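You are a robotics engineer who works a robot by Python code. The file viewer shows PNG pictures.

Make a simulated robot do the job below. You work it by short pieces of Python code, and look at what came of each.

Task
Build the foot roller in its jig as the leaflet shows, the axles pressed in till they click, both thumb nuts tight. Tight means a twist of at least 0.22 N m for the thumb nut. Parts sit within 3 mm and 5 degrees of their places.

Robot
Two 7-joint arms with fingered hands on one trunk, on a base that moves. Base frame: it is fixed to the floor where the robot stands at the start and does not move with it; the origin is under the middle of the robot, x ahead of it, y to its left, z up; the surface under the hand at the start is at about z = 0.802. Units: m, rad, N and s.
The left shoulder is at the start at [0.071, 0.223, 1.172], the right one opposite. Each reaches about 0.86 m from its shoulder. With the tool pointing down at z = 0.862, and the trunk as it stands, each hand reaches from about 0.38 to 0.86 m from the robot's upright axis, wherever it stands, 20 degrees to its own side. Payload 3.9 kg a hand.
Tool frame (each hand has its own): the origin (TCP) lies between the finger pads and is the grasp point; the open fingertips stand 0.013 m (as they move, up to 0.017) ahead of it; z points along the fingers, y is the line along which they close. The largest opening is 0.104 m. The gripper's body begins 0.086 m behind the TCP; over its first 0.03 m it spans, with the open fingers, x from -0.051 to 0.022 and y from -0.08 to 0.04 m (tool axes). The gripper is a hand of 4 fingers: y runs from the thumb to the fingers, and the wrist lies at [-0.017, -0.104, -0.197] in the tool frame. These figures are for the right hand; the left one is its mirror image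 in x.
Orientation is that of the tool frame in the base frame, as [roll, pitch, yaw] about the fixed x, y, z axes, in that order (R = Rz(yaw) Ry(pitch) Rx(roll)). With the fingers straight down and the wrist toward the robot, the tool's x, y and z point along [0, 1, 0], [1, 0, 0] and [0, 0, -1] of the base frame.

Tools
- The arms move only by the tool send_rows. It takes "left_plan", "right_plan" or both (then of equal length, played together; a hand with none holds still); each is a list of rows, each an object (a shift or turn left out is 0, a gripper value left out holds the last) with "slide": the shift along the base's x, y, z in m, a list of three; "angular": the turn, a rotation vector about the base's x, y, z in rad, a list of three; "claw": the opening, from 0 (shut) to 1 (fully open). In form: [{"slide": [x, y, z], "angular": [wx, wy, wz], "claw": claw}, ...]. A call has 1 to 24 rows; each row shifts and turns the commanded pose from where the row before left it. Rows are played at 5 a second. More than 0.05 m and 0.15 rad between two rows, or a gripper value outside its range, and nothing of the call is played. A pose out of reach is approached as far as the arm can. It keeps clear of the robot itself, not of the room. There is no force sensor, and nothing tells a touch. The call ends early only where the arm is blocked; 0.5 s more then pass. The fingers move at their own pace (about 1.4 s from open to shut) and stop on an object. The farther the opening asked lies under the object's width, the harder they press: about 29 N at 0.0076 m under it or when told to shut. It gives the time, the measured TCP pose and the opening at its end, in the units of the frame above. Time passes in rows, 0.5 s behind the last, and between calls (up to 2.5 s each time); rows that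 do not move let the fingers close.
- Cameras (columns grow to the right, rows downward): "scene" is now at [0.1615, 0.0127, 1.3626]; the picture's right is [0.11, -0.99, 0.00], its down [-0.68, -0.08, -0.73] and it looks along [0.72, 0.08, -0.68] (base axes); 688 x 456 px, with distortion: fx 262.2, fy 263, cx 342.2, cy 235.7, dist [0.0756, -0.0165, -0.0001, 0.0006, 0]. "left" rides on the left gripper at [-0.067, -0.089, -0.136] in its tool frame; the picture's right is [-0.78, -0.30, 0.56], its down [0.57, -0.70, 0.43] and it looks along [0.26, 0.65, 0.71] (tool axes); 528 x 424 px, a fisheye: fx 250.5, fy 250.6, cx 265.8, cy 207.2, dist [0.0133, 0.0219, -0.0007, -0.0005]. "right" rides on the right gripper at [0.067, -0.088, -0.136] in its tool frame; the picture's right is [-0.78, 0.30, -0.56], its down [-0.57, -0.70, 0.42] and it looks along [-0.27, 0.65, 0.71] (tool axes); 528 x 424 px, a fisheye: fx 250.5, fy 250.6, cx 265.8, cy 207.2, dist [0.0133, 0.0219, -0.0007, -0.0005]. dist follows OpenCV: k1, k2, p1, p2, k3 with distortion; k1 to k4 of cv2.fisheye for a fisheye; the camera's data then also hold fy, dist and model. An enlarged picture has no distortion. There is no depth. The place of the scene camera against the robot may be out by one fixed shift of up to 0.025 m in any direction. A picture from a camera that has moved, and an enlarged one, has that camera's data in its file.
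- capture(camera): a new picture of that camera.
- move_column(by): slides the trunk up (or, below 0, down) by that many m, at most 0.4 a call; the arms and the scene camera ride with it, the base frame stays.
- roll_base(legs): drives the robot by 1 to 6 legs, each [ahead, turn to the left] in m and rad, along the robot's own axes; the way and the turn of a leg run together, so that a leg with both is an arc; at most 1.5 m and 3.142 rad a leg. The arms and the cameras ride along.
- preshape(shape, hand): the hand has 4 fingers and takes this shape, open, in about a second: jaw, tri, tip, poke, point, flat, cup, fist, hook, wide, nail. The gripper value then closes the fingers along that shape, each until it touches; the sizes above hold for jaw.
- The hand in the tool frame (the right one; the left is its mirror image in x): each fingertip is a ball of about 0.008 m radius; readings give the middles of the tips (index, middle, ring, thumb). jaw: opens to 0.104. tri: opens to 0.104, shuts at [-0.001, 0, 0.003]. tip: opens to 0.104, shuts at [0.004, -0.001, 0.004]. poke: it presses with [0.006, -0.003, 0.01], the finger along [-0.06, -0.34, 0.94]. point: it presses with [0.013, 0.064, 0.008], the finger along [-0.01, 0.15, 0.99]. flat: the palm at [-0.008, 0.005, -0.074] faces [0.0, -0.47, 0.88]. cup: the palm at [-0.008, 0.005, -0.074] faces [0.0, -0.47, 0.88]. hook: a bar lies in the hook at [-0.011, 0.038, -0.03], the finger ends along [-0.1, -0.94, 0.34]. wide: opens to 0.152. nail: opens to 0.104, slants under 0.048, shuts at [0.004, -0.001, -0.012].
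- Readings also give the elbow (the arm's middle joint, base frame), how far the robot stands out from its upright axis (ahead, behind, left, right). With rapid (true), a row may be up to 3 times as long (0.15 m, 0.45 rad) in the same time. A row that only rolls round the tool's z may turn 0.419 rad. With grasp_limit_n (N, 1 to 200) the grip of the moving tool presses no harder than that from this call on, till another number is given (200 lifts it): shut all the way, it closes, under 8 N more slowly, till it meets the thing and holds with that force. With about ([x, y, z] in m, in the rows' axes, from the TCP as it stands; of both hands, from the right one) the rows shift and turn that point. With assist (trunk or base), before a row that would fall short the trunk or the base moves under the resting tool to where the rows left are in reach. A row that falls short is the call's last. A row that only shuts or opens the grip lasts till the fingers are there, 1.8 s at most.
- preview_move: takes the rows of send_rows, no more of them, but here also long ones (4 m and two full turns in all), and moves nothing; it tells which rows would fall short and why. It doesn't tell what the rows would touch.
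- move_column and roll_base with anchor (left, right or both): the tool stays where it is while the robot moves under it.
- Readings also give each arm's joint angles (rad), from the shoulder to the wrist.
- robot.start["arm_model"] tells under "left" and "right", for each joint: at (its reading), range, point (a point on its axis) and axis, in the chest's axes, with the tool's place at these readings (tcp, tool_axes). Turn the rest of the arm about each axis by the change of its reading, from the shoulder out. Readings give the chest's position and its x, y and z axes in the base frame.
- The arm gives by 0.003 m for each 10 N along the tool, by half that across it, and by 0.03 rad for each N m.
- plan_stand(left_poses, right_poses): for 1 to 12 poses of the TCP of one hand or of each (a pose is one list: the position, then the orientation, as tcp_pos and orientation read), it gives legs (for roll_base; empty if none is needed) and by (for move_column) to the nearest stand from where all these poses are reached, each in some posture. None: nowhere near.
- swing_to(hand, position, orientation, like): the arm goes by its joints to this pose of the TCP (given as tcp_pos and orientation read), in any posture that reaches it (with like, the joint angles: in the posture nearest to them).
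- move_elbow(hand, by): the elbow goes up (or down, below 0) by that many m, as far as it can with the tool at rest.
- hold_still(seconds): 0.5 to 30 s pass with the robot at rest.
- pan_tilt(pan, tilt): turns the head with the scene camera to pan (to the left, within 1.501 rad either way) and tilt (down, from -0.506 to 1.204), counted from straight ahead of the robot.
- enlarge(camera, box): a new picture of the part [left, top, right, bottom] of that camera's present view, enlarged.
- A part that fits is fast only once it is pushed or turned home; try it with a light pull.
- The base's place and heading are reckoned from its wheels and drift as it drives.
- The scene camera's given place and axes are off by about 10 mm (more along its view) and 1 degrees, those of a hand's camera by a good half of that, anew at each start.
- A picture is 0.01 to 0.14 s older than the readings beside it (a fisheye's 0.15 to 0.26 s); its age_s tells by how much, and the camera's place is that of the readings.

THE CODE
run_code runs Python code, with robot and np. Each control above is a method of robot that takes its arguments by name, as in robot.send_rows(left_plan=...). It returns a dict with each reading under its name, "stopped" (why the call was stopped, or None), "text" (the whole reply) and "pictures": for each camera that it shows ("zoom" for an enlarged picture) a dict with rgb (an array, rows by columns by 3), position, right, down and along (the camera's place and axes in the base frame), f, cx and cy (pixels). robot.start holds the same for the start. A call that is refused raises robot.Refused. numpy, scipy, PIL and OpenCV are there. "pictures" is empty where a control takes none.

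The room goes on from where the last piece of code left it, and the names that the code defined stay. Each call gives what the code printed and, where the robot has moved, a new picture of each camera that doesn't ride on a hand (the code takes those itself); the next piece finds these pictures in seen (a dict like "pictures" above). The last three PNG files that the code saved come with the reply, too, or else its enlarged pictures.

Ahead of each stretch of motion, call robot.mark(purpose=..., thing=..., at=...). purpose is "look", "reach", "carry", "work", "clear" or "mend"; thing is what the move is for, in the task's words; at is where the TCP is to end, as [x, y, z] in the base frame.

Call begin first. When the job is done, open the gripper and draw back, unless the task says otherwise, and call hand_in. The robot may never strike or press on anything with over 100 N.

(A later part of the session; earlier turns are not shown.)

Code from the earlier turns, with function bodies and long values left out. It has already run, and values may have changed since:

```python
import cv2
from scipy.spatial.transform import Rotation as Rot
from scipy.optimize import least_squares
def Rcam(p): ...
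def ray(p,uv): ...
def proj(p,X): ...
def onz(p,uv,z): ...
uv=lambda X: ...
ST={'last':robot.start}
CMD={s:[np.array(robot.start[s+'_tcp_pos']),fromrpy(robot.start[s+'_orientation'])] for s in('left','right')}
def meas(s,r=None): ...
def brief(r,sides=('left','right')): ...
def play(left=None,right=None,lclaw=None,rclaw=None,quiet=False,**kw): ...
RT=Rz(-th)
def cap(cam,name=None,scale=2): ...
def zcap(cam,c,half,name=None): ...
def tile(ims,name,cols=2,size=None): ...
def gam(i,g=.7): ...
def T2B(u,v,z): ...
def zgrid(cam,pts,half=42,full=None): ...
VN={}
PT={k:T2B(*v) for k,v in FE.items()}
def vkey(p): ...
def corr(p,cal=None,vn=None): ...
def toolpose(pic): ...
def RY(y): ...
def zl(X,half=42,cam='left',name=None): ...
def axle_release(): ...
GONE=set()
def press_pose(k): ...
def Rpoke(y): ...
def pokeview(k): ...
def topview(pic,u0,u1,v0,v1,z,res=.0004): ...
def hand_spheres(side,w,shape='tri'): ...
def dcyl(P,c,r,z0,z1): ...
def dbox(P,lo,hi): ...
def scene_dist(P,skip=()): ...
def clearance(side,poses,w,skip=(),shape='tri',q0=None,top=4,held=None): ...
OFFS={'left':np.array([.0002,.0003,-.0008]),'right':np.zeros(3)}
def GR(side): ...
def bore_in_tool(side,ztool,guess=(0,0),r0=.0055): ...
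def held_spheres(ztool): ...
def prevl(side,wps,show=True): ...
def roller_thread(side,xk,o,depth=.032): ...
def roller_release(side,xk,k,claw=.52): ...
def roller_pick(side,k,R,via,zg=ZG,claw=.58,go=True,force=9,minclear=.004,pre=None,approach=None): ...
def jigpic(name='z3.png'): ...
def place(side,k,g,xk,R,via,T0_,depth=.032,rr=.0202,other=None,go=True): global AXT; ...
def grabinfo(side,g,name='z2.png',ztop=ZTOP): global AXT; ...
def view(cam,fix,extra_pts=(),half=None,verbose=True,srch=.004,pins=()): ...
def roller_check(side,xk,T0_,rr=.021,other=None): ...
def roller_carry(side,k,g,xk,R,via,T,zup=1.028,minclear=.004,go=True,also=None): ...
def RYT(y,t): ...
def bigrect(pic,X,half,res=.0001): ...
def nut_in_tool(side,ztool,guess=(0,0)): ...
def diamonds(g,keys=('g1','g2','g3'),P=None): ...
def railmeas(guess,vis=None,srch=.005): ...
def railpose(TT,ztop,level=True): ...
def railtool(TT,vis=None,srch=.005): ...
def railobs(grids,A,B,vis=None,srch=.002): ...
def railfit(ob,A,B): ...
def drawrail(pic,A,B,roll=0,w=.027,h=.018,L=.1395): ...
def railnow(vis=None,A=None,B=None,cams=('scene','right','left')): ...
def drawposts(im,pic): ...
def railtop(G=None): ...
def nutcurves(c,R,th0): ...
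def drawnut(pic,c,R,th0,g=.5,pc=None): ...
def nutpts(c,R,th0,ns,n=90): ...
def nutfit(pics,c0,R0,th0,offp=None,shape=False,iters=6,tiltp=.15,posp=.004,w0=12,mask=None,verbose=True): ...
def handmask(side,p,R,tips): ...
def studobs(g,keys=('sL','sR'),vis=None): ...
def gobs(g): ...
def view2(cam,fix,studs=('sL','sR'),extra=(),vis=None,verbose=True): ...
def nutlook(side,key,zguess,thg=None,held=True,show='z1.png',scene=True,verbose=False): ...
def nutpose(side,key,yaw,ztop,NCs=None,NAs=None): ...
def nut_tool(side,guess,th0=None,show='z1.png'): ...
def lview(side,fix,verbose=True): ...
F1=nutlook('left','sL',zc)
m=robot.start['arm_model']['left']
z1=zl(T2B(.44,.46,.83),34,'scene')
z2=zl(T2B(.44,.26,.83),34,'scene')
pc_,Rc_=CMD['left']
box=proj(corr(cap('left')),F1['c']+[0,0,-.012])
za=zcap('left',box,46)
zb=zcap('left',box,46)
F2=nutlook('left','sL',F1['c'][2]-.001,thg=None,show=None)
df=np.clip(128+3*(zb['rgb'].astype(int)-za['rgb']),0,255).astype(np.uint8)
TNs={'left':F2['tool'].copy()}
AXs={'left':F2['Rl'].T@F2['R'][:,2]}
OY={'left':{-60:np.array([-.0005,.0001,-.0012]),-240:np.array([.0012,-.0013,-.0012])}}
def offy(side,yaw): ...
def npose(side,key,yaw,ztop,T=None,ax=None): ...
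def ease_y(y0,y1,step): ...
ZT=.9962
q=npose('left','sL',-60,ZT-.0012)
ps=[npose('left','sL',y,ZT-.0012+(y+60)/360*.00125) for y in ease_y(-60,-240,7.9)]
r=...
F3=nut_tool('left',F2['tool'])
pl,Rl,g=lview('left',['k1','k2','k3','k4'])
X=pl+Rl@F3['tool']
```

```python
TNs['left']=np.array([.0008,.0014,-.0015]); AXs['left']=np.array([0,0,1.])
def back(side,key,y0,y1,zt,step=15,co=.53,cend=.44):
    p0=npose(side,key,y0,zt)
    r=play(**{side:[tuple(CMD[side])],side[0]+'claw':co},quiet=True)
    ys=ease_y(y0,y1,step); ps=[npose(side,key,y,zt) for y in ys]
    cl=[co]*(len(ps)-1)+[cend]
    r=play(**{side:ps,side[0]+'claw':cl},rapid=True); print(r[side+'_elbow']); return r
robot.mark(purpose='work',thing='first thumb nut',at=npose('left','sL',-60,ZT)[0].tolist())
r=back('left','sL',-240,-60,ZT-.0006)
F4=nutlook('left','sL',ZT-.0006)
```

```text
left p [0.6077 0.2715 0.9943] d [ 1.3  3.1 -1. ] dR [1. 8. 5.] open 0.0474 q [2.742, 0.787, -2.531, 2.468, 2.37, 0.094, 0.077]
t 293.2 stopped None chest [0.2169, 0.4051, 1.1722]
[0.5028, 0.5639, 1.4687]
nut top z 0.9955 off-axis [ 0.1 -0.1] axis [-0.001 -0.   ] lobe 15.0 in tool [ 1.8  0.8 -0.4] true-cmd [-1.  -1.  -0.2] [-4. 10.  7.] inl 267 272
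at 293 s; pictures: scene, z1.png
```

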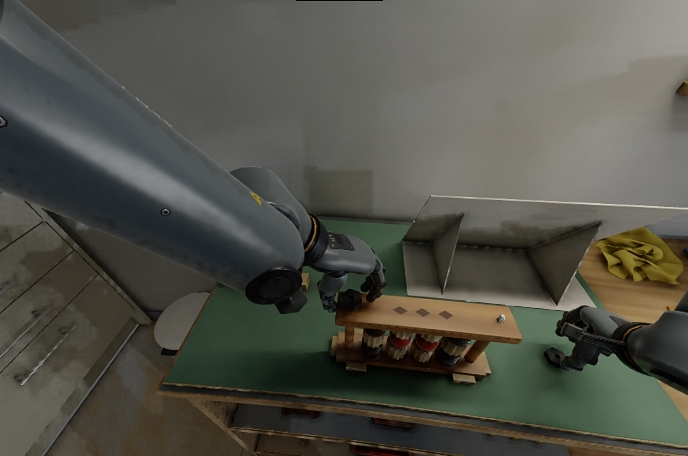

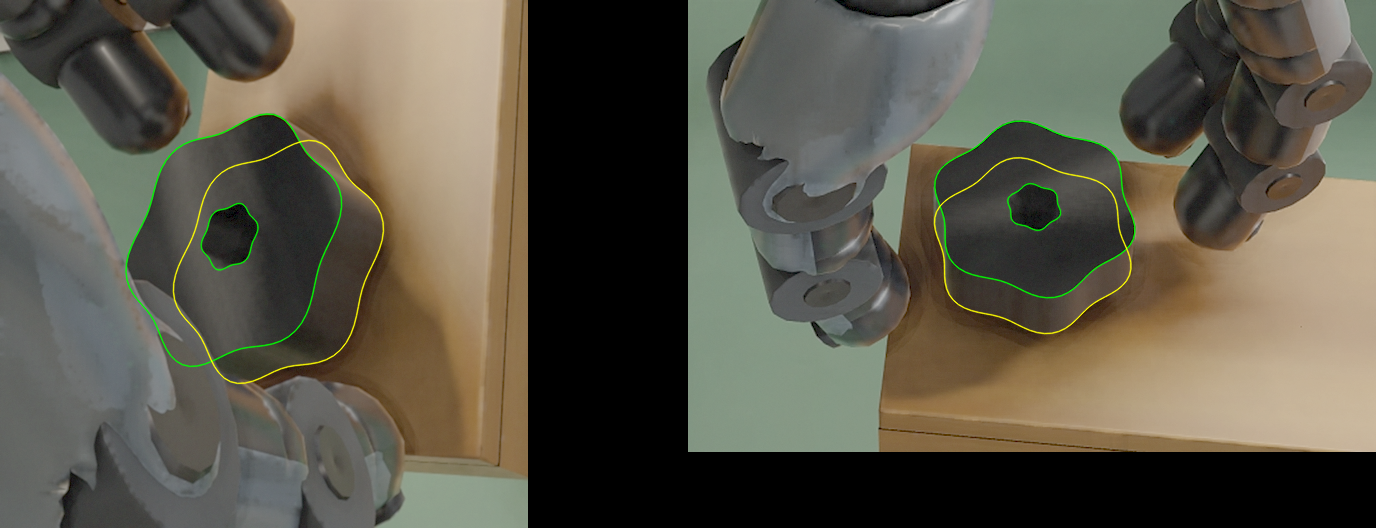

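```python
OY['left'][-60]=np.array([-.0008,-.0004,-.0007]); OY['left'][-240]=np.array([.0009,-.0012,-.001])
PITCH=.0014
def stroke(side,key,y0,y1,zt,step=8.2,force=9):
    ys=ease_y(y0,y1,step); ps=[npose(side,key,y,zt+(y-y0)/360*PITCH) for y in ys]
    r=play(**{side:[tuple(CMD[side])]+ps,side[0]+'claw':0.},grasp_limit_n=force,quiet=True); return r
HL=[(0,.9962),(170,.9955)]; zt=F4['c'][2]; lobe=F4['lobe']; tot=170
for i in range(3):
    r=stroke('left','sL',-60,-240,zt)
    if r['stopped']: break
    Ft=nut_tool('left',TNs['left'],show=None)
    r=back('left','sL',-240,-60,zt-.0007,step=16.5)
    if r['stopped']: break
    Fn=nutlook('left','sL',zt-.0007)
    slip=(Fn['lobe']-lobe+30)%60-30; tot+=180-slip; dz=Fn['c'][2]-zt; zt=Fn['c'][2]; lobe=Fn['lobe']; HL.append((round(tot),round(zt,4))); print('--- slip',round(slip,1),'dz',round(dz*1000,2))
    if abs(slip)>15 or dz>-.0002: break
print(HL)
```

```text
in tool [ 0.3  0.5 -1.2] axis [0.002 0.008] lobe in tool 10.9 inl 101 110 open 0.0243
left p [0.6075 0.2704 0.9951] d [0.6 1.7 1.1] dR [-5.  7.  4.] open 0.0461 q [2.737, 0.785, -2.536, 2.466, 2.37, 0.103, 0.072]
t 303.3 stopped None chest [0.2157, 0.4039, 1.1719]
[0.5065, 0.5668, 1.4665]
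nut top z 0.9966 off-axis [-1.5  1. ] axis [ 0.    -0.003] lobe 19.3 in tool [ 2.5  0.3 -0.3] true-cmd [-3.2 -1.2  2.4] [ -2.   1. -12.] inl 271 273
--- slip 4.3 dz 1.15
[(0, 0.9962), (170, 0.9955), (346, np.float64(0.9966))]
at 303 s; pictures: scene, z1.png
```

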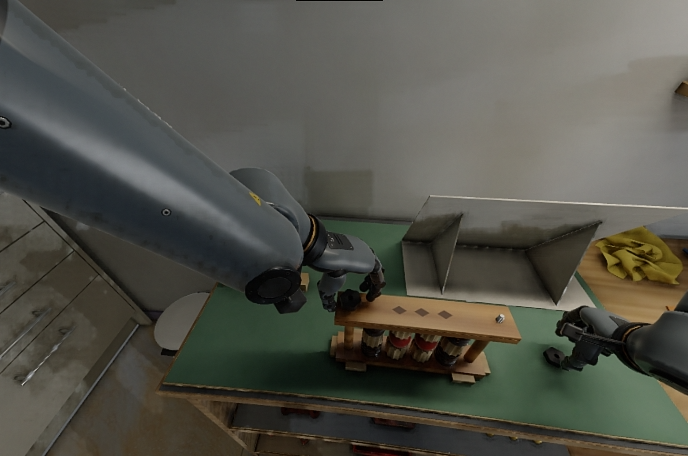

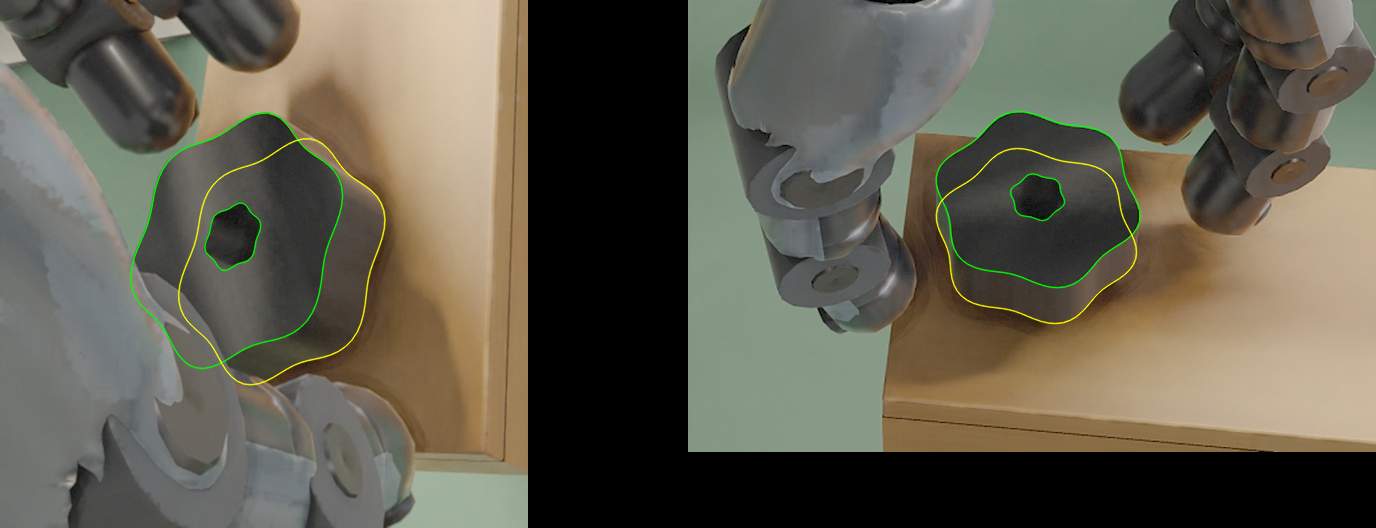

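```python
def axis_z(pc,px,key):
    o=pc['position']; d=ray(pc,px); d=d[1] if isinstance(d,tuple) else d
    s=(PT[key][:2]-o[:2])@d[:2]/(d[:2]@d[:2]); X=o+s*d; return X[2],np.linalg.norm(X[:2]-PT[key][:2])
def nuth(cam,key,zg,side,show=None,verbose=False,fix=()):
    g,ob=view2(cam,list(fix),studs=[k for k in('sL','sR') if k!=key and k not in GONE],verbose=verbose)
    Xn=np.r_[PT[key][:2],zg]; z=zl(Xn+[0,0,-.008],24 if cam=='scene' else 46,cam); pc=corr(z)
    pl,Rl=meas(side); mk=handmask(side,pl+OFFS[side]*0-(pl-CMD[side][0])+[0,0,-.001],Rl,ST['last'][side+'_fingertips'])
    Fs=[nutfit([z],Xn,RY(0),t,mask=mk,verbose=False,iters=4,w0=16,tiltp=.01) for t in np.deg2rad([0,15,30,45])]; F=max(Fs,key=lambda f:f['inl'])
    F=nutfit([z],F['c'],F['R'],F['th'],mask=mk,w0=6,iters=3,verbose=False,tiltp=.01)
    zz,res=axis_z(pc,proj(pc,F['c']),key)
    e=RT@F['R']@np.array([np.cos(F['th']),np.sin(F['th']),0]); F['lobe']=np.rad2deg(np.arctan2(e[1],e[0]))%60; F['z']=zz
    print(cam,[o_[1] for o_ in ob],f"z {zz:.4f} miss {res*1000:.1f} lobe {F['lobe']:.1f} inl {F['inl']}/{F['n']}")
    if show: tile(F['ims'],show,1)
    return F
Fa=nuth('scene','sL',.995,'left',verbose=True); Fb=nuth('left','sL',.995,'left',verbose=True)
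```

```text
scene resect ['g1', 'g2', 'g3', 'sR'] [ 0.3  0.5  0.9 -0.3 -0.4  0.6] res px 0.26
scene ['g1', 'g2', 'g3', 'sR'] z 0.9946 miss 0.1 lobe 19.4 inl 146/150
left resect ['g1', 'g2', 'g3', 'sR'] [ 2.5 -3.  -1.5  5.7  4.8 15.2] res px 0.46
left ['g1', 'g2', 'g3', 'sR'] z 0.9946 miss 0.3 lobe 19.6 inl 126/127
at 303 s; pictures: 1766_zoom.png, 1767_zoom.png, 1769_zoom.png
```

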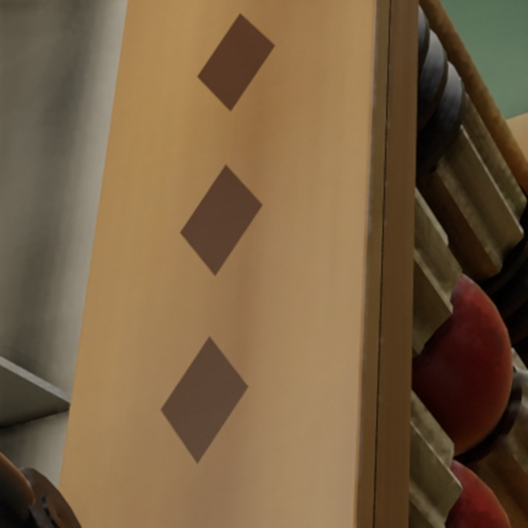

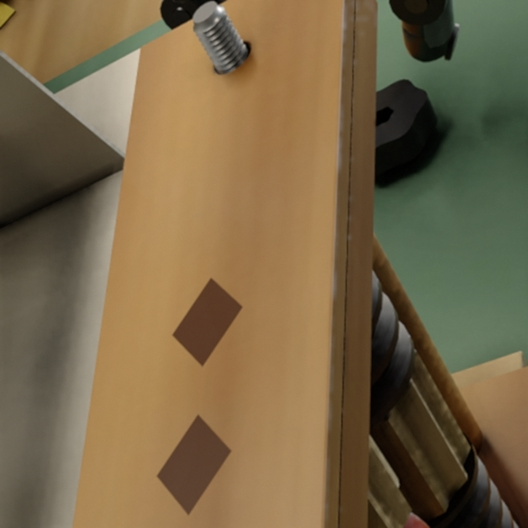

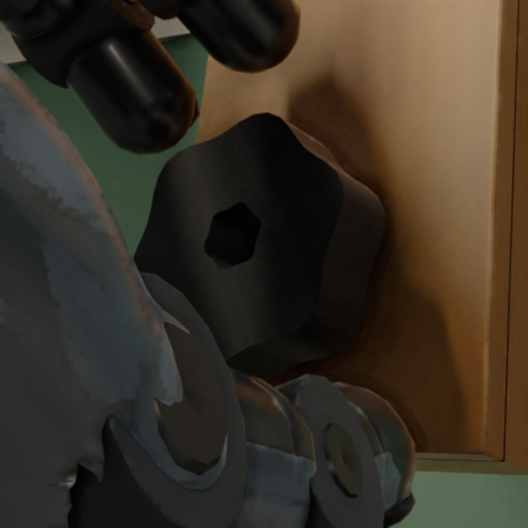

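```python
Ft=nut_tool('left',TNs['left'],show=None)
gs=zgrid('scene',[PT[k] for k in('sR','g1','g2','g3')],half=38)
for p in gs: p['stand']=1
print(VN.get(vkey(gs[0])))
# fixed references: jig blocks and stand plate corner vs frame, compared with the picture taken when the rail was set
z1=zl(T2B(.44,.46,.83),34,'scene'); z2=zl(T2B(.44,.26,.83),34,'scene')
tile([gam(z1),gam(z2)],'z1.png',2)
print(r['left_tcp_pos'],CMD['left'][0], r['text'][:300])
```

```text
in tool [ 2.3 -0.  -0.7] axis [ 0.007 -0.002] lobe in tool 9.7 inl 119 122 open 0.0461
[ 0.0003  0.0005  0.0009 -0.0003 -0.0004  0.0006]
[0.6075, 0.2704, 0.9951] [0.6069 0.2687 0.994 ] clock: 303.3
left_tcp_pos: [0.6075, 0.2704, 0.9951]
left_orientation: [3.138, 0.008, 0.144]
left_opening: 0.0461
left_shape: tri
left_fingertips: [[-0.0101, 0.0321, 0.0051], [0.0117, 0.0309, 0.0034], [0.0301, -0.0067, -0.054], [-0.0002, -0.0321, 0.0025]]
left_joint angles: [2.737, 0.785, -2.536, 2.4
at 303 s; pictures: z1.png
```

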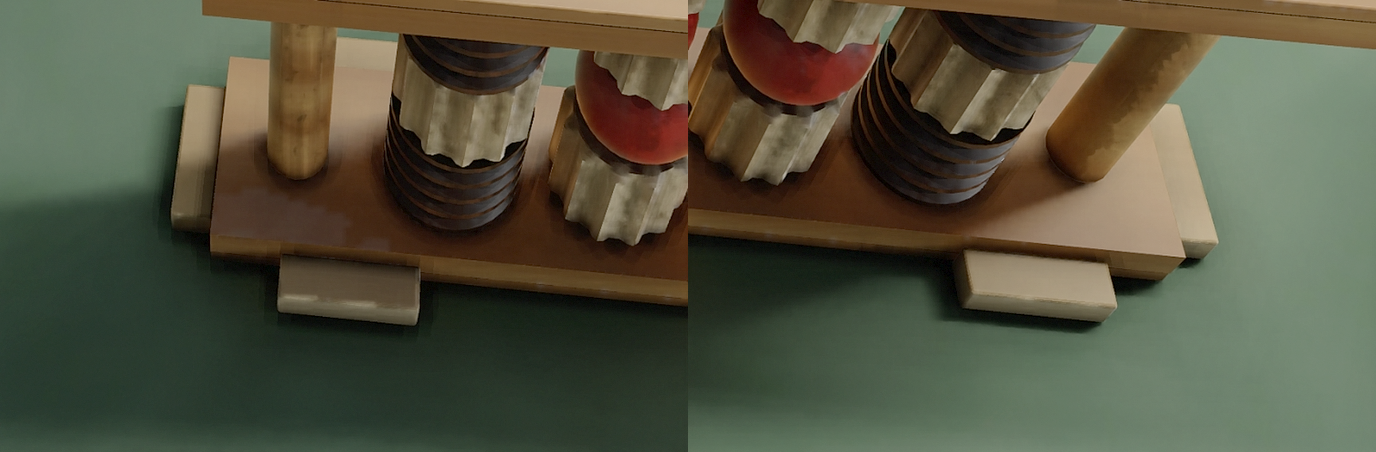

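```python
OY['left'][-60]=np.array([-.0011,-.0010,-.0005]); TNs['left']=np.array([.0007,.0012,-.0012]); PITCH=.0016
zt=.9946; lobe=19.4; HL[-1]=(346,.9946)
for i in range(3):
    r=stroke('left','sL',-60,-240,zt)
    if r['stopped']: break
    Ft=nut_tool('left',TNs['left'],show=None)
    r=back('left','sL',-240,-60,zt-.0008,step=16.5)
    if r['stopped']: break
    Fn=nuth('scene','sL',zt-.0008,'left',show='z1.png'); Ft=nut_tool('left',TNs['left'],show=None)
    slip=(Fn['lobe']-lobe+30)%60-30; tot+=180-slip; dz=Fn['z']-zt; zt=float(Fn['z']); lobe=Fn['lobe']; HL.append((round(tot),round(zt,4))); print('--- slip',round(slip,1),'dz',round(dz*1000,2))
    if abs(slip)>15 or dz>-.0002 or zt<.9922: break
print(HL)
```

```text
in tool [-0.4  0.9 -1.3] axis [0.003 0.007] lobe in tool 7.6 inl 99 113 open 0.0259
left p [0.6082 0.272  0.9955] d [0.7 3.  2.4] dR [0. 3. 6.] open 0.046 q [2.745, 0.771, -2.543, 2.47, 2.332, 0.112, 0.117]
t 314.4 stopped None chest [0.217, 0.4048, 1.1722]
[0.5003, 0.5588, 1.4705]
scene ['g1', 'g2', 'g3', 'sR'] z 0.9942 miss 0.0 lobe 22.3 inl 152/152
in tool [ 0.1  1.2 -0.3] axis [0.002 0.003] lobe in tool 8.1 inl 128 130 open 0.046
--- slip 2.9 dz -0.41
in tool [-0.2  0.5 -0.3] axis [ 0.002 -0.005] lobe in tool 5.9 inl 95 107 open 0.0265
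left p [0.6094 0.2727 0.9948] d [1.9 3.7 2.1] dR [2. 8. 3.] open 0.0453 q [2.735, 0.792, -2.536, 2.466, 2.346, 0.093, 0.087]
t 325.4 stopped None chest [0.2165, 0.4044, 1.1719]
[0.5027, 0.5662, 1.4685]
scene ['g1', 'g2', 'g3', 'sR'] z 0.9934 miss 0.1 lobe 24.5 inl 148/148
in tool [1.  1.5 1.4] axis [0.006 0.001] lobe in tool 4.8 inl 120 126 open 0.0453
--- slip 2.2 dz -0.76
in tool [-0.2  0.5  1. ] axis [-0.003  0.007] lobe in tool 5.3 inl 98 106 open 0.025
left p [0.6102 0.2726 0.9949] d [2.7 3.6 3. ] dR [-2.  2.  2.] open 0.0453 q [2.744, 0.785, -2.543, 2.47, 2.344, 0.105, 0.089]
t 336.4 stopped None chest [0.2171, 0.405, 1.1714]
[0.5025, 0.5665, 1.4673]
scene ['g1', 'g2', 'g3', 'sR'] z 0.9930 miss 0.0 lobe 24.8 inl 153/156
in tool [-0.5  2.5  1.1] axis [-0.001 -0.003] lobe in tool 5.1 inl 125 132 open 0.0453
--- slip 0.3 dz -0.43
[(0, 0.9962), (170, 0.9955), (346, 0.9946), (523, 0.9942), (701, 0.9934), (880, 0.993)]
at 336 s; pictures: scene, z1.png
```

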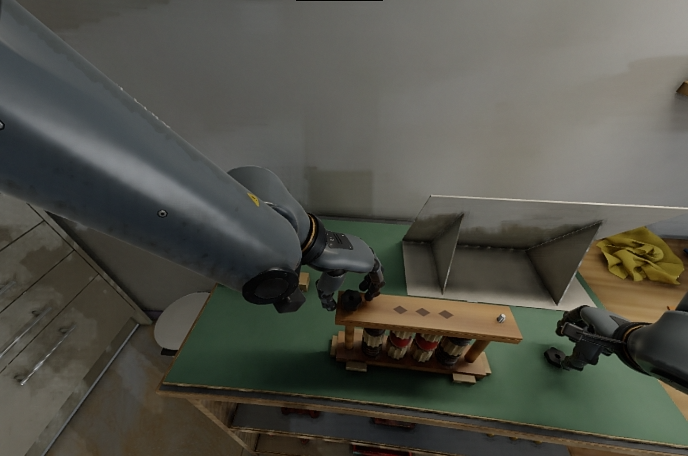

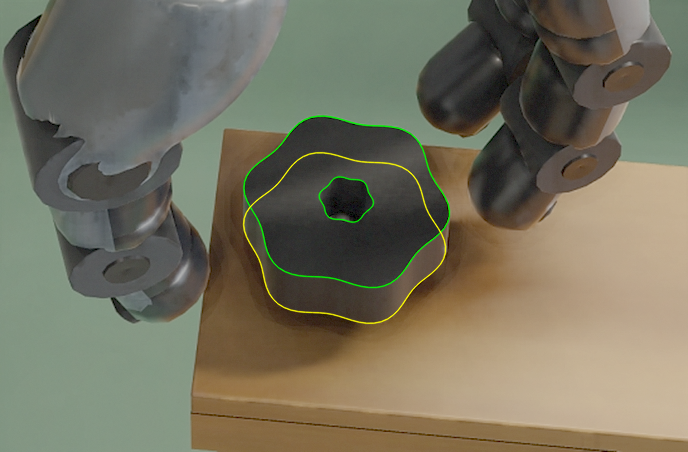

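```python
PITCH=.00125
def adapt(side,y0,Ft,gain=.7):
    e=RT@RY(y0)@(Ft['tool']-TNs[side])      # where the nut lies from the wanted place, table axes
    OY[side][y0]=OY[side][y0]-np.r_[e[:2]*gain,0]
    for k in OY[side]: OY[side][k]=OY[side][k]-np.r_[0,0,e[2]*gain]
    print('adapt',(e*1000).round(1),{k:(v*1000).round(1) for k,v in OY[side].items()})
def stroke(side,key,y0,y1,zt,step=8.6,force=9,regrip=True):
    ys=ease_y(y0,y1,step); ps=[npose(side,key,y,zt+(y-y0)/360*PITCH) for y in ys]; q=npose(side,key,y0,zt)
    if not regrip: return play(**{side:ps,side[0]+'claw':0.},grasp_limit_n=force,quiet=True)
    return play(**{side:[q,q]+ps,side[0]+'claw':[.40]+[0.]*(len(ps)+1)},grasp_limit_n=force,quiet=True)
adapt('left',-60,Ft,.85)
for i in range(2):
    r=stroke('left','sL',-60,-240,zt)
    if r['stopped']: break
    Ft=nut_tool('left',TNs['left'],show=None); print((meas('left')[0]-CMD['left'][0])*1000)
    r=back('left','sL',-240,-60,zt-.0006,step=16.5)
    if r['stopped']: break
    Fn=nuth('scene','sL',zt-.0006,'left',show='z1.png'); Ft=nut_tool('left',TNs['left'],show=None); adapt('left',-60,Ft,.6)
    slip=(Fn['lobe']-lobe+30)%60-30; tot+=180-slip; dz=Fn['z']-zt; zt=float(Fn['z']); lobe=Fn['lobe']; HL.append((round(tot),round(zt,4))); print('--- slip',round(slip,1),'dz',round(dz*1000,2))
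    if abs(slip)>15 or dz>-.0002 or zt<.9917: break
print(HL)
```

```text
adapt [-0.4 -1.7 -2.3] {-60: array([-0.8,  0.4,  1.5]), -240: array([ 0.9, -1.2,  1. ])}
in tool [ 1.8  0.6 -0.5] axis [ 0.002 -0.001] lobe in tool 45.8 inl 97 107 open 0.0266
[2.659  2.9437 2.8768]
left p [0.6087 0.2707 0.9942] d [2.  2.9 4.5] dR [-2.  8.  3.] open 0.0453 q [2.745, 0.759, -2.552, 2.473, 2.29, 0.131, 0.155]
t 347.9 stopped None chest [0.2171, 0.4043, 1.1733]
[0.5001, 0.5543, 1.4705]
scene ['g1', 'g2', 'g3', 'sR'] z 0.9925 miss 0.1 lobe 44.2 inl 147/151
in tool [1.  1.  0.3] axis [-0.     0.003] lobe in tool 45.9 inl 113 121 open 0.0453
adapt [ 0.2  0.3 -1.5] {-60: array([-0.9,  0.3,  2.3]), -240: array([ 0.9, -1.2,  1.8])}
--- slip 19.4 dz -0.53
[(0, 0.9962), (170, 0.9955), (346, 0.9946), (523, 0.9942), (701, 0.9934), (880, 0.993), (1041, 0.9925)]
at 348 s; pictures: scene, z1.png
```

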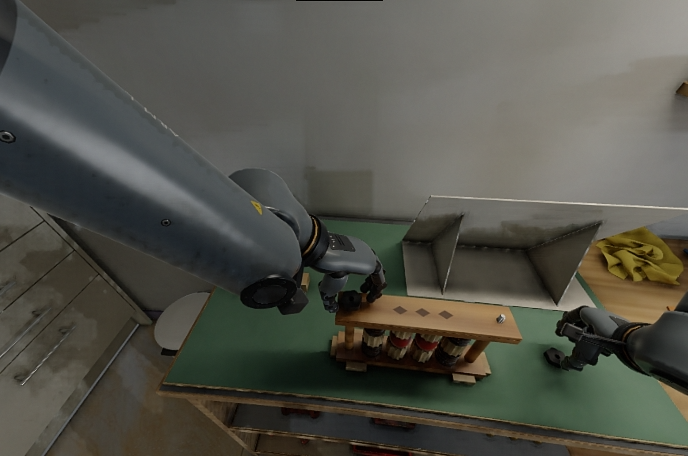

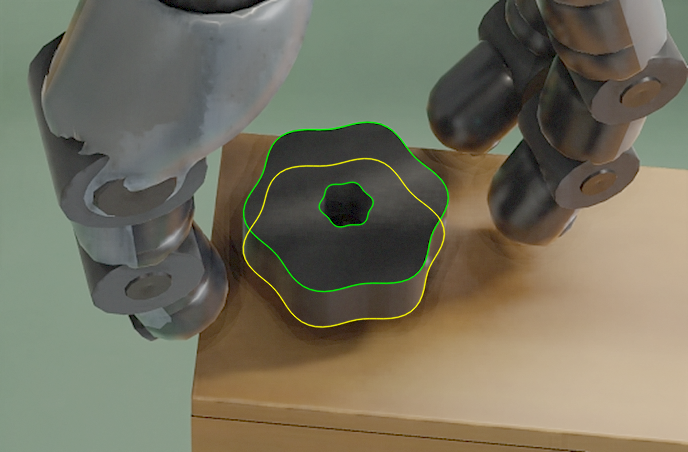

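```python
l0=Ft['tht']
def lag(F,l0): return (l0-F['tht']+30)%60-30
r=stroke('left','sL',-60,-160,zt,force=20); Fa=nut_tool('left',TNs['left'],show=None); print('lag',round(lag(Fa,l0),1),r['left_fingertips'],((meas('left')[0]-CMD['left'][0])*1000).round(1))
if abs(lag(Fa,l0))<12:
    r=stroke('left','sL',-160,-240,zt-.00035,force=20,regrip=False); Fa=nut_tool('left',TNs['left']); print('lag',round(lag(Fa,l0),1),r['left_fingertips']); brief(r,('left',))
```

```text
in tool [ 0.9  2.1 -0.8] axis [-0.002 -0.006] lobe in tool 43.9 inl 102 107 open 0.0252
lag 2.0 [[-0.0095, 0.0222, 0.0043], [0.011, 0.0203, 0.0038], [0.0307, -0.0045, -0.0643], [0.0002, -0.0204, 0.0032]] [1.4 2.7 3.6]
in tool [ 0.8  1.7 -0.8] axis [ 0.002 -0.001] lobe in tool 44.5 inl 102 110 open 0.0251
lag 1.4 [[-0.0095, 0.0222, 0.0043], [0.011, 0.0203, 0.0038], [0.0307, -0.0045, -0.0643], [0.0002, -0.0204, 0.0032]]
left p [0.6079 0.2685 0.9924] d [0.5 0.7 3.6] dR [ 5. -4.  3.] open 0.0251 q [1.826, 0.616, -1.525, 1.873, 2.162, -1.88, -2.601]
t 355.0 stopped None chest [0.2166, 0.4035, 1.1737]
at 355 s; pictures: scene, z1.png
```

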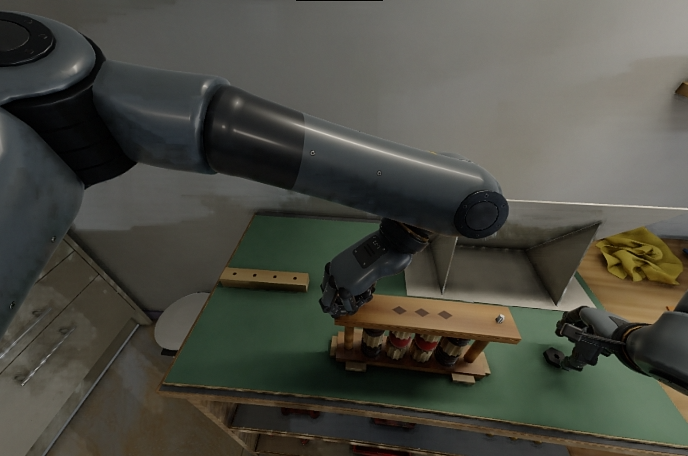

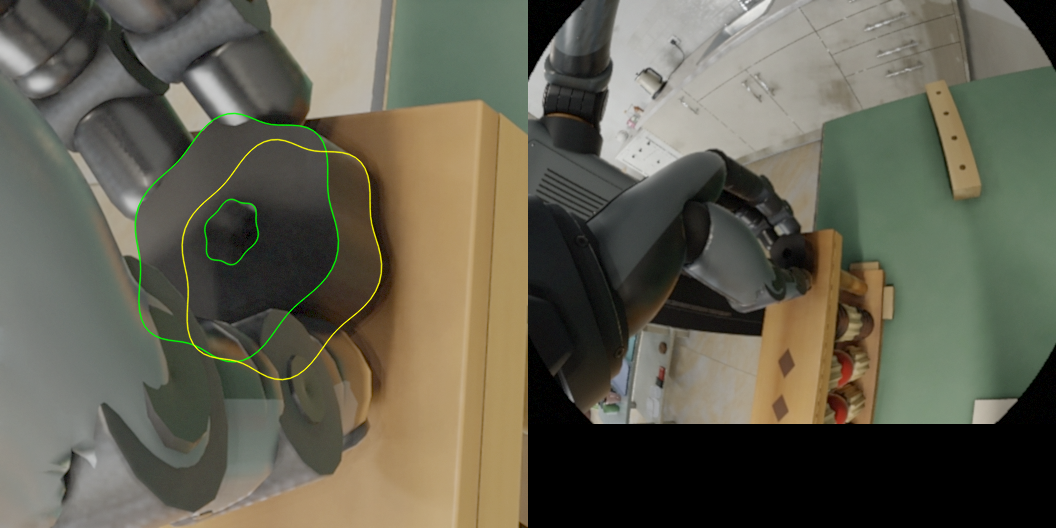

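```python
r=back('left','sL',-240,-60,zt-.0006,step=16.5)
Fn=nuth('scene','sL',zt-.0006,'left',show='z1.png'); Ft=nut_tool('left',TNs['left'],show=None); adapt('left',-60,Ft,.7)
slip=(Fn['lobe']-lobe+30)%60-30; tot+=180-slip; dz=Fn['z']-zt; zt=float(Fn['z']); lobe=Fn['lobe']; HL.append((round(tot),round(zt,4))); print('--- slip',round(slip,1),'dz',round(dz*1000,2)); print(HL)
```

```text
left p [0.6063 0.2703 0.993 ] d [-0.5  2.4  4.7] dR [-4. 13.  2.] open 0.044 q [2.735, 0.773, -2.545, 2.47, 2.309, 0.119, 0.129]
t 359.8 stopped None chest [0.2164, 0.404, 1.1714]
[0.5037, 0.5614, 1.4686]
scene ['g1', 'g2', 'g3', 'sR'] z 0.9918 miss 0.1 lobe 45.9 inl 145/150
in tool [ 2.5 -0.4  0.5] axis [0.006 0.001] lobe in tool 43.2 inl 113 116 open 0.044
adapt [ 0.7  2.3 -1.7] {-60: array([-1.4, -1.4,  3.5]), -240: array([ 0.9, -1.2,  3. ])}
--- slip 1.7 dz -0.69
[(0, 0.9962), (170, 0.9955), (346, 0.9946), (523, 0.9942), (701, 0.9934), (880, 0.993), (1041, 0.9925), (1219, 0.9918)]
at 360 s; pictures: scene, z1.png
```

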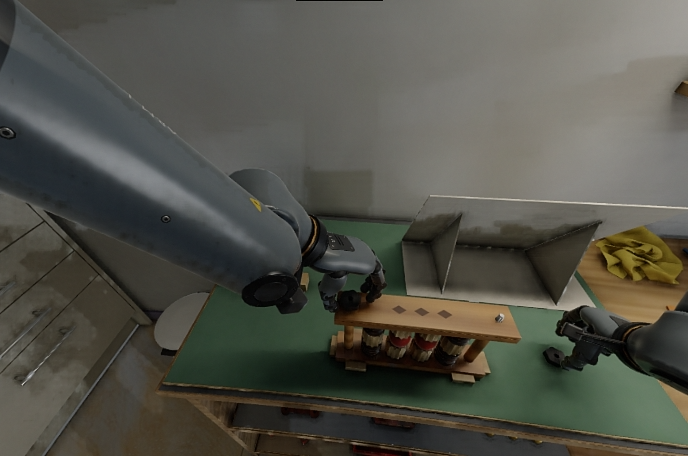

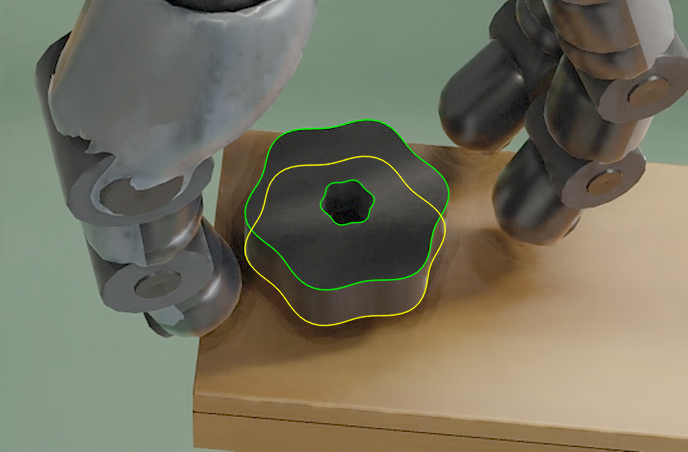

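```python
def finish(side,key,y0,yend,zt,l0,piece=45,force=29,regrip=True,stop=4):
    y=y0; out=[]
    while y>yend+1:
        y1=max(y-piece,yend)
        r=stroke(side,key,y,y1,zt+(y-y0)/360*PITCH,force=force,regrip=regrip and y==y0); y=y1
        Fa=nut_tool(side,TNs[side]); p,R=meas(side); tp=np.array(r[side+'_fingertips'])
        L=lag(Fa,l0); print(f'yaw {y} lag {L:.1f}','tips',(tp[[0,1,3],:2]*1000).round(1).tolist(),'d',(RT@(p-CMD[side][0])*1000).round(1),'dR',(RT@Rot.from_matrix(R@CMD[side][1].T).as_rotvec()*1000).round(0),r['stopped'])
        out.append((y,L))
        if abs(L)>stop or r['stopped']: break
    return y,Fa
l0=Ft['tht']; y,Fa=finish('left','sL',-60,-240,zt,l0)
```

```text
in tool [-1.   2.7 -1.5] axis [ 0.001 -0.   ] lobe in tool 42.8 inl 103 109 open 0.0231
yaw -105 lag 0.4 tips [[-8.3, 22.4], [10.4, 19.0], [-0.3, -20.1]] d [1.1 2.1 5.5] dR [-3.  2.  3.] None
in tool [-0.3  2.7 -1.4] axis [ 0.003 -0.01 ] lobe in tool 44.2 inl 106 112 open 0.0228
yaw -150 lag -1.0 tips [[-8.3, 22.4], [10.4, 19.0], [0.8, -19.9]] d [0.6 2.1 3.7] dR [-4.  7.  1.] None
in tool [-0.6  2.2 -1.6] axis [-0.009 -0.002] lobe in tool 43.3 inl 105 111 open 0.0227
yaw -195 lag -0.1 tips [[-8.7, 20.8], [10.4, 19.0], [0.3, -21.1]] d [0.1 1.5 4.4] dR [1. 7. 1.] None
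in tool [-1.4  1.  -1.4] axis [0.004 0.006] lobe in tool 40.6 inl 95 103 open 0.0224
yaw -240 lag 2.6 tips [[-8.7, 21.5], [11.2, 17.3], [-2.8, -21.8]] d [0.3 2.9 4.8] dR [-2.  2.  6.] None
at 368 s; pictures: scene, z1.png
```

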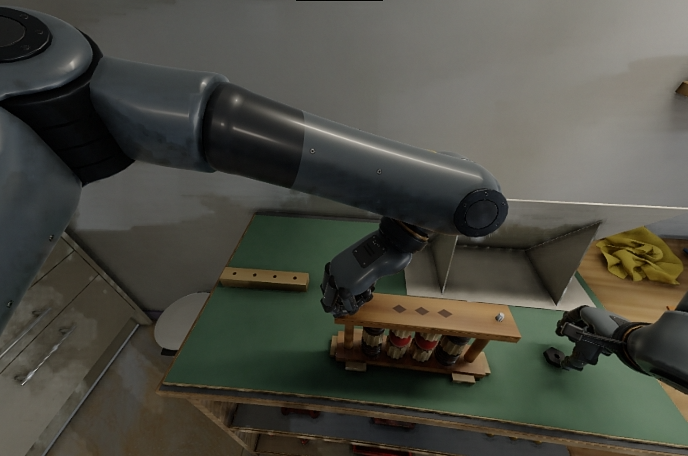

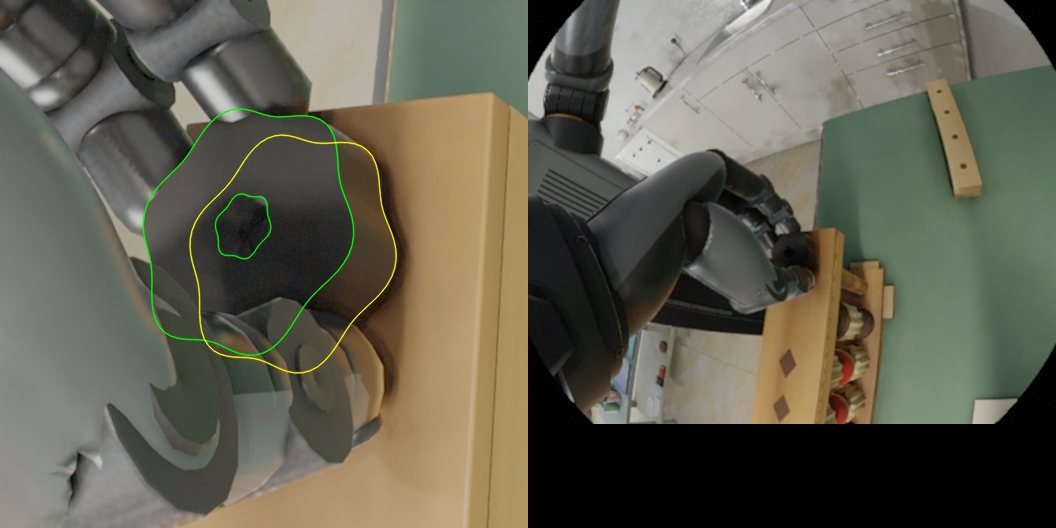

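```python
def framelook(show=None):
    """frame's place in the jig, from the head camera (resected on the fixed holder holes and the loose nut)"""
    g,ob=view('scene',[k for k in('k1','k2','k3','k4','n2') if k not in GONE],[PT[k] for k in('sR','g1','g2','g3')],verbose=True)
    for p_,k,px,_ in gobs(g)+studobs(g,[k for k in('sR',) if k not in GONE]):
        print('  ',k,((uv(onz(corr(p_),px,PT[k][2]))-uv(PT[k]))[:2]*1000).round(1),end='')
    print()
framelook()
zt2=zt-.0006
if 'every row' in prevl('left',[npose('left','sL',-252,zt2)]):
    r=stroke('left','sL',-240,-252,zt2,step=4,force=29,regrip=False)
    Fa=nut_tool('left',TNs['left']); p,R=meas('left'); tp=np.array(r['left_fingertips'])
    print(f'lag {lag(Fa,l0):.1f}','tips',(tp[[0,1,3]]*1000).round(1).tolist(),'d',(RT@(p-CMD['left'][0])*1000).round(1),'dR',(RT@Rot.from_matrix(R@CMD['left'][1].T).as_rotvec()*1000).round(0),r['stopped'],r['left_joint angles'])
    framelook()
```

```text
scene resect ['k1', 'k2', 'k3', 'k4', 'n2'] [-0.3  0.2  0.4 -0.2 -1.8  0.2] res px 0.43
   g1 [2.7 0.9]   g2 [2.6 0.8]   g3 [2.6 0.7]   sR [2.9 0.4]
every row is in reach
in tool [-1.5  1.2 -1.2] axis [0.007 0.003] lobe in tool 40.3 inl 104 106 open 0.0218
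lag 2.9 tips [[-9.2, 21.5, 4.5], [11.2, 17.3, 3.2], [-0.5, -21.9, 3.7]] d [0.2 3.3 3.7] dR [-3. -3.  5.] None [1.833, 0.62, -1.527, 1.944, 2.07, -1.894, -2.745]
scene resect ['k1', 'k2', 'k3', 'k4', 'n2'] [-0.4 -0.   0.1  0.  -1.7  0.2] res px 0.45
   g1 [2.7 0.9]   g2 [2.7 0.8]   g3 [2.6 0.7]   sR [2.9 0.4]
at 369 s; pictures: scene, z1.png
```

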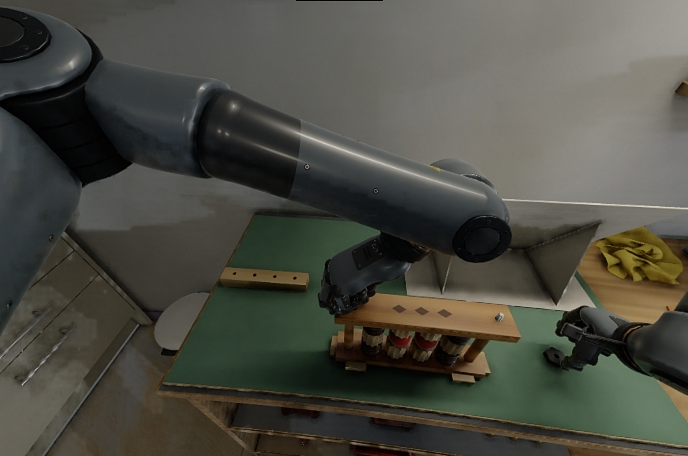

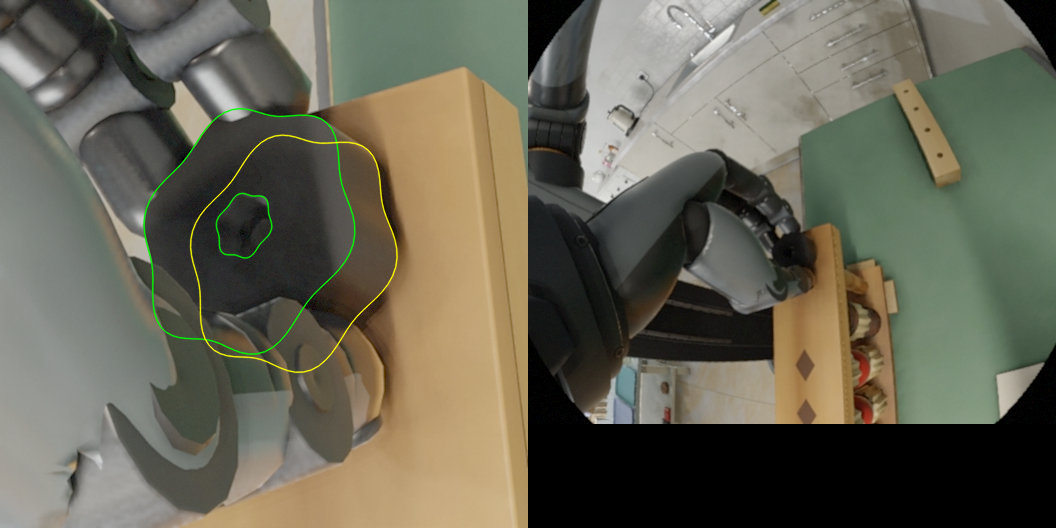

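```python
r=play(left=[tuple(CMD['left'])],lclaw=.53,quiet=True); framelook()
TNs['left']=np.array([-.0007,.0019,-.0012])
ys=ease_y(-252,-72,16.5); ps=[npose('left','sL',y,zt2) for y in ys]
r=play(left=ps,lclaw=[.53]*(len(ps)-1)+[.44],rapid=True)
Fn=nuth('scene','sL',zt2,'left',show='z1.png'); Ft=nut_tool('left',TNs['left'],show=None)
print(Fn['z'],(Fn['lobe']-lobe)%60)
```

```text
scene resect ['k1', 'k2', 'k3', 'k4', 'n2'] [-0.5 -0.   0.2 -0.1 -1.7  0.1] res px 0.44
   g1 [0.8 0.9]   g2 [0.8 0.9]   g3 [0.7 0.8]   sR [0.9 0.6]
left p [0.6113 0.2729 0.9912] d [1.8 2.9 4.7] dR [-3.  6. -0.] open 0.0426 q [2.457, 1.103, -2.363, 2.443, 2.014, -0.168, 0.012]
t 374.1 stopped None chest [0.2162, 0.4052, 1.1735]
scene ['g1', 'g2', 'g3', 'sR'] z 0.9912 miss 0.0 lobe 36.7 inl 156/158
in tool [-0.9  2.  -0.4] axis [-0.001 -0.001] lobe in tool 41.2 inl 124 130 open 0.0426
0.9911733305705558 50.80991862153028
at 374 s; pictures: scene, z1.png
```

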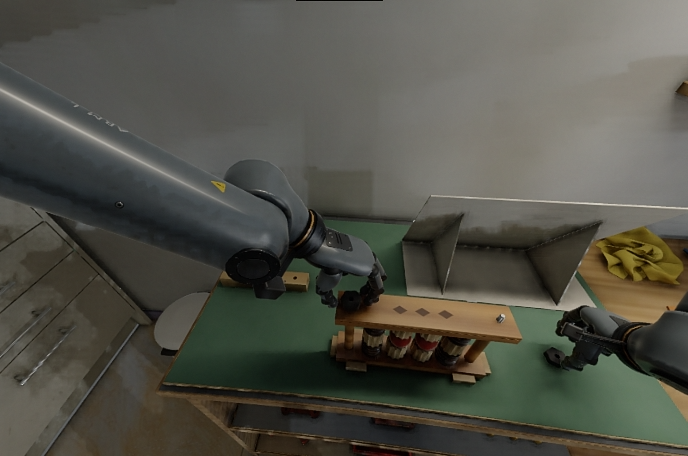

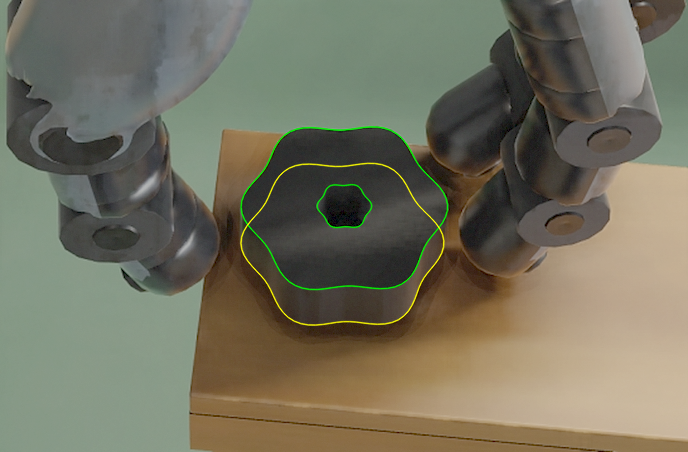

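```python
tot=1408; zt=.9911; lobe=Fn['lobe']
for k in OY['left']: OY['left'][k]=OY['left'][k]+[0,0,.0005]
l0=Ft['tht']; y,Fa=finish('left','sL',-72,-222,zt,l0,piece=25,stop=4)
framelook()
```

```text
in tool [-1.9  4.2 -1.7] axis [ 0.002 -0.002] lobe in tool 39.0 inl 108 116 open 0.026
yaw -97 lag 2.2 tips [[-9.1, 24.2], [11.3, 20.0], [0.2, -20.2]] d [0.9 3.8 5.8] dR [2. 4. 2.] None
in tool [-1.7  3.9 -1.7] axis [-0.002 -0.005] lobe in tool 39.1 inl 109 120 open 0.0272
yaw -122 lag 2.1 tips [[-9.1, 24.2], [11.3, 20.0], [-0.2, -19.3]] d [1.3 2.7 5. ] dR [-4.  2. -5.] None
in tool [-1.6  4.2 -1.5] axis [ 0.008 -0.009] lobe in tool 38.0 inl 107 116 open 0.0261
yaw -147 lag 3.2 tips [[-9.1, 24.2], [11.3, 20.0], [-0.2, -19.3]] d [0.4 1.1 4.7] dR [-1.  4.  6.] None
in tool [-3.9  3.8 -1.6] axis [ 0.001 -0.002] lobe in tool 27.8 inl 120 128 open 0.0249
yaw -172 lag 13.4 tips [[-9.1, 24.2], [11.1, 17.0], [0.3, -17.5]] d [ 0.  -1.6  4.3] dR [6. 3. 5.] None
scene resect ['k1', 'k2', 'k3', 'k4', 'n2'] [-0.4  0.   0.1 -0.  -1.7  0.2] res px 0.4
   g1 [-0.2  1.8]   g2 [-0.2  1.6]   g3 [-0.1  1.4]   sR [0.4 0.6]
at 380 s; pictures: scene, z1.png
```

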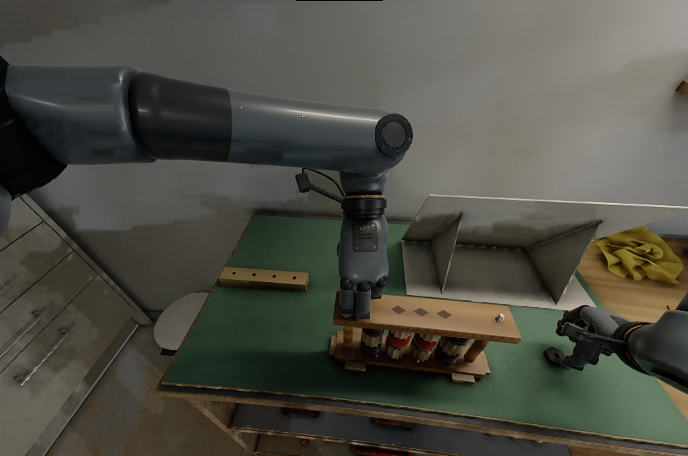

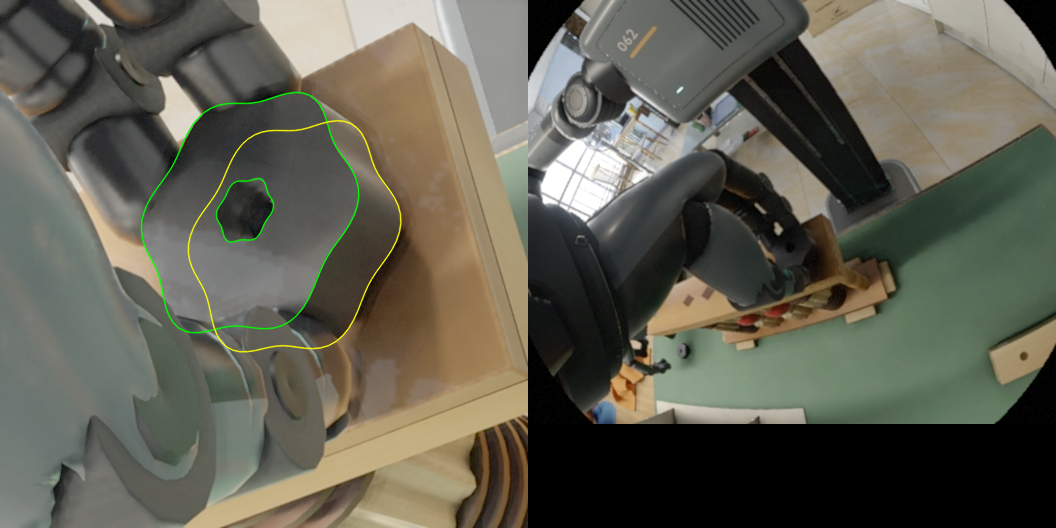

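```python
def bgshots(side,boxes):
    return [zcap(side,np.array(b),60) for b in boxes]
def springback(A_,B_,Rt,pt):
    """rigid motion of the hand camera between two sets of zooms, from tracked far points: rotation in tool axes (mrad)"""
    D0,D1=[],[]
    for a,b in zip(A_,B_):
        ga,gb=[cv2.GaussianBlur(cv2.cvtColor(gam(i),cv2.COLOR_RGB2GRAY),(0,0),1.2) for i in(a,b)]
        p=cv2.goodFeaturesToTrack(ga,40,.08,20,blockSize=9)
        if p is None: continue
        q,st,err=cv2.calcOpticalFlowPyrLK(ga,gb,p,None,winSize=(31,31),maxLevel=4)
        Ra=Rcam(a); Rb=Rcam(b); Rta=toolpose_(a); Rtb=toolpose_(b)
        for pi,qi,s in zip(p[:,0],q[:,0],st[:,0]):
            if not s: continue
            da=ray(a,pi); db=ray(b,qi); da=da[1] if isinstance(da,tuple) else da; db=db[1] if isinstance(db,tuple) else db
            D0.append(Rta.T@da); D1.append(Rtb.T@db)
    D0,D1=np.array(D0),np.array(D1)
    s=least_squares(lambda w:((D1@Rot.from_rotvec(w).as_matrix().T-D0)*1000).ravel(),np.zeros(3),x_scale=1e-3,loss='cauchy',f_scale=.7)
    return s.x*1000,len(D0),np.median(np.abs(s.fun))
def toolpose_(p): return toolpose(p)[1]
BX=[(70,190),(310,60),(400,110),(465,300)]
f0=cap('left'); SA_=bgshots('left',BX); m0=meas('left'); q0_=np.array(ST['last']['left_joint angles'])
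r=play(left=[tuple(CMD['left'])],lclaw=.44,quiet=True)
SB_=bgshots('left',BX); m1=meas('left')
print('camera turned (tool axes, mrad)',springback(SA_,SB_,None,None))
print('readings',(m0[1].T@Rot.from_matrix(m1[1]@m0[1].T).as_rotvec()*1000).round(1),(m0[1].T@(m1[0]-m0[0])*1000).round(1),(np.array(r['left_joint angles'])-q0_)*1000)
Fb=nut_tool('left',Fa['tool'],show=None); framelook()
tile([cv2.resize(gam(i),(390,390)) for i in SA_]+[cv2.resize(np.clip(128+3*(b['rgb'].astype(int)-a['rgb']),0,255).astype(np.uint8),(390,390)) for a,b in zip(SA_,SB_)],'z1.png',4)
```

```text
camera turned (tool axes, mrad) (array([-1.6603, -9.8838, 30.5255]), 86, np.float64(0.6913445112802455))
readings [ 2. -4.  2.] [-5.6 -0.8 -1.6] [ 14.   0. -16.   0.   7.   4. -10.]
in tool [-2.   3.2 -3.6] axis [ 0.154 -0.159] lobe in tool 15.9 inl 73 105 open 0.0472
scene resect ['k1', 'k2', 'k3', 'k4', 'n2'] [-0.4  0.   0.1 -0.  -1.7  0.1] res px 0.4
   g1 [0.2 0.9]   g2 [0.2 0.8]   g3 [0.1 0.8]   sR [0.2 0.5]
at 381 s; pictures: scene, z1.png
```

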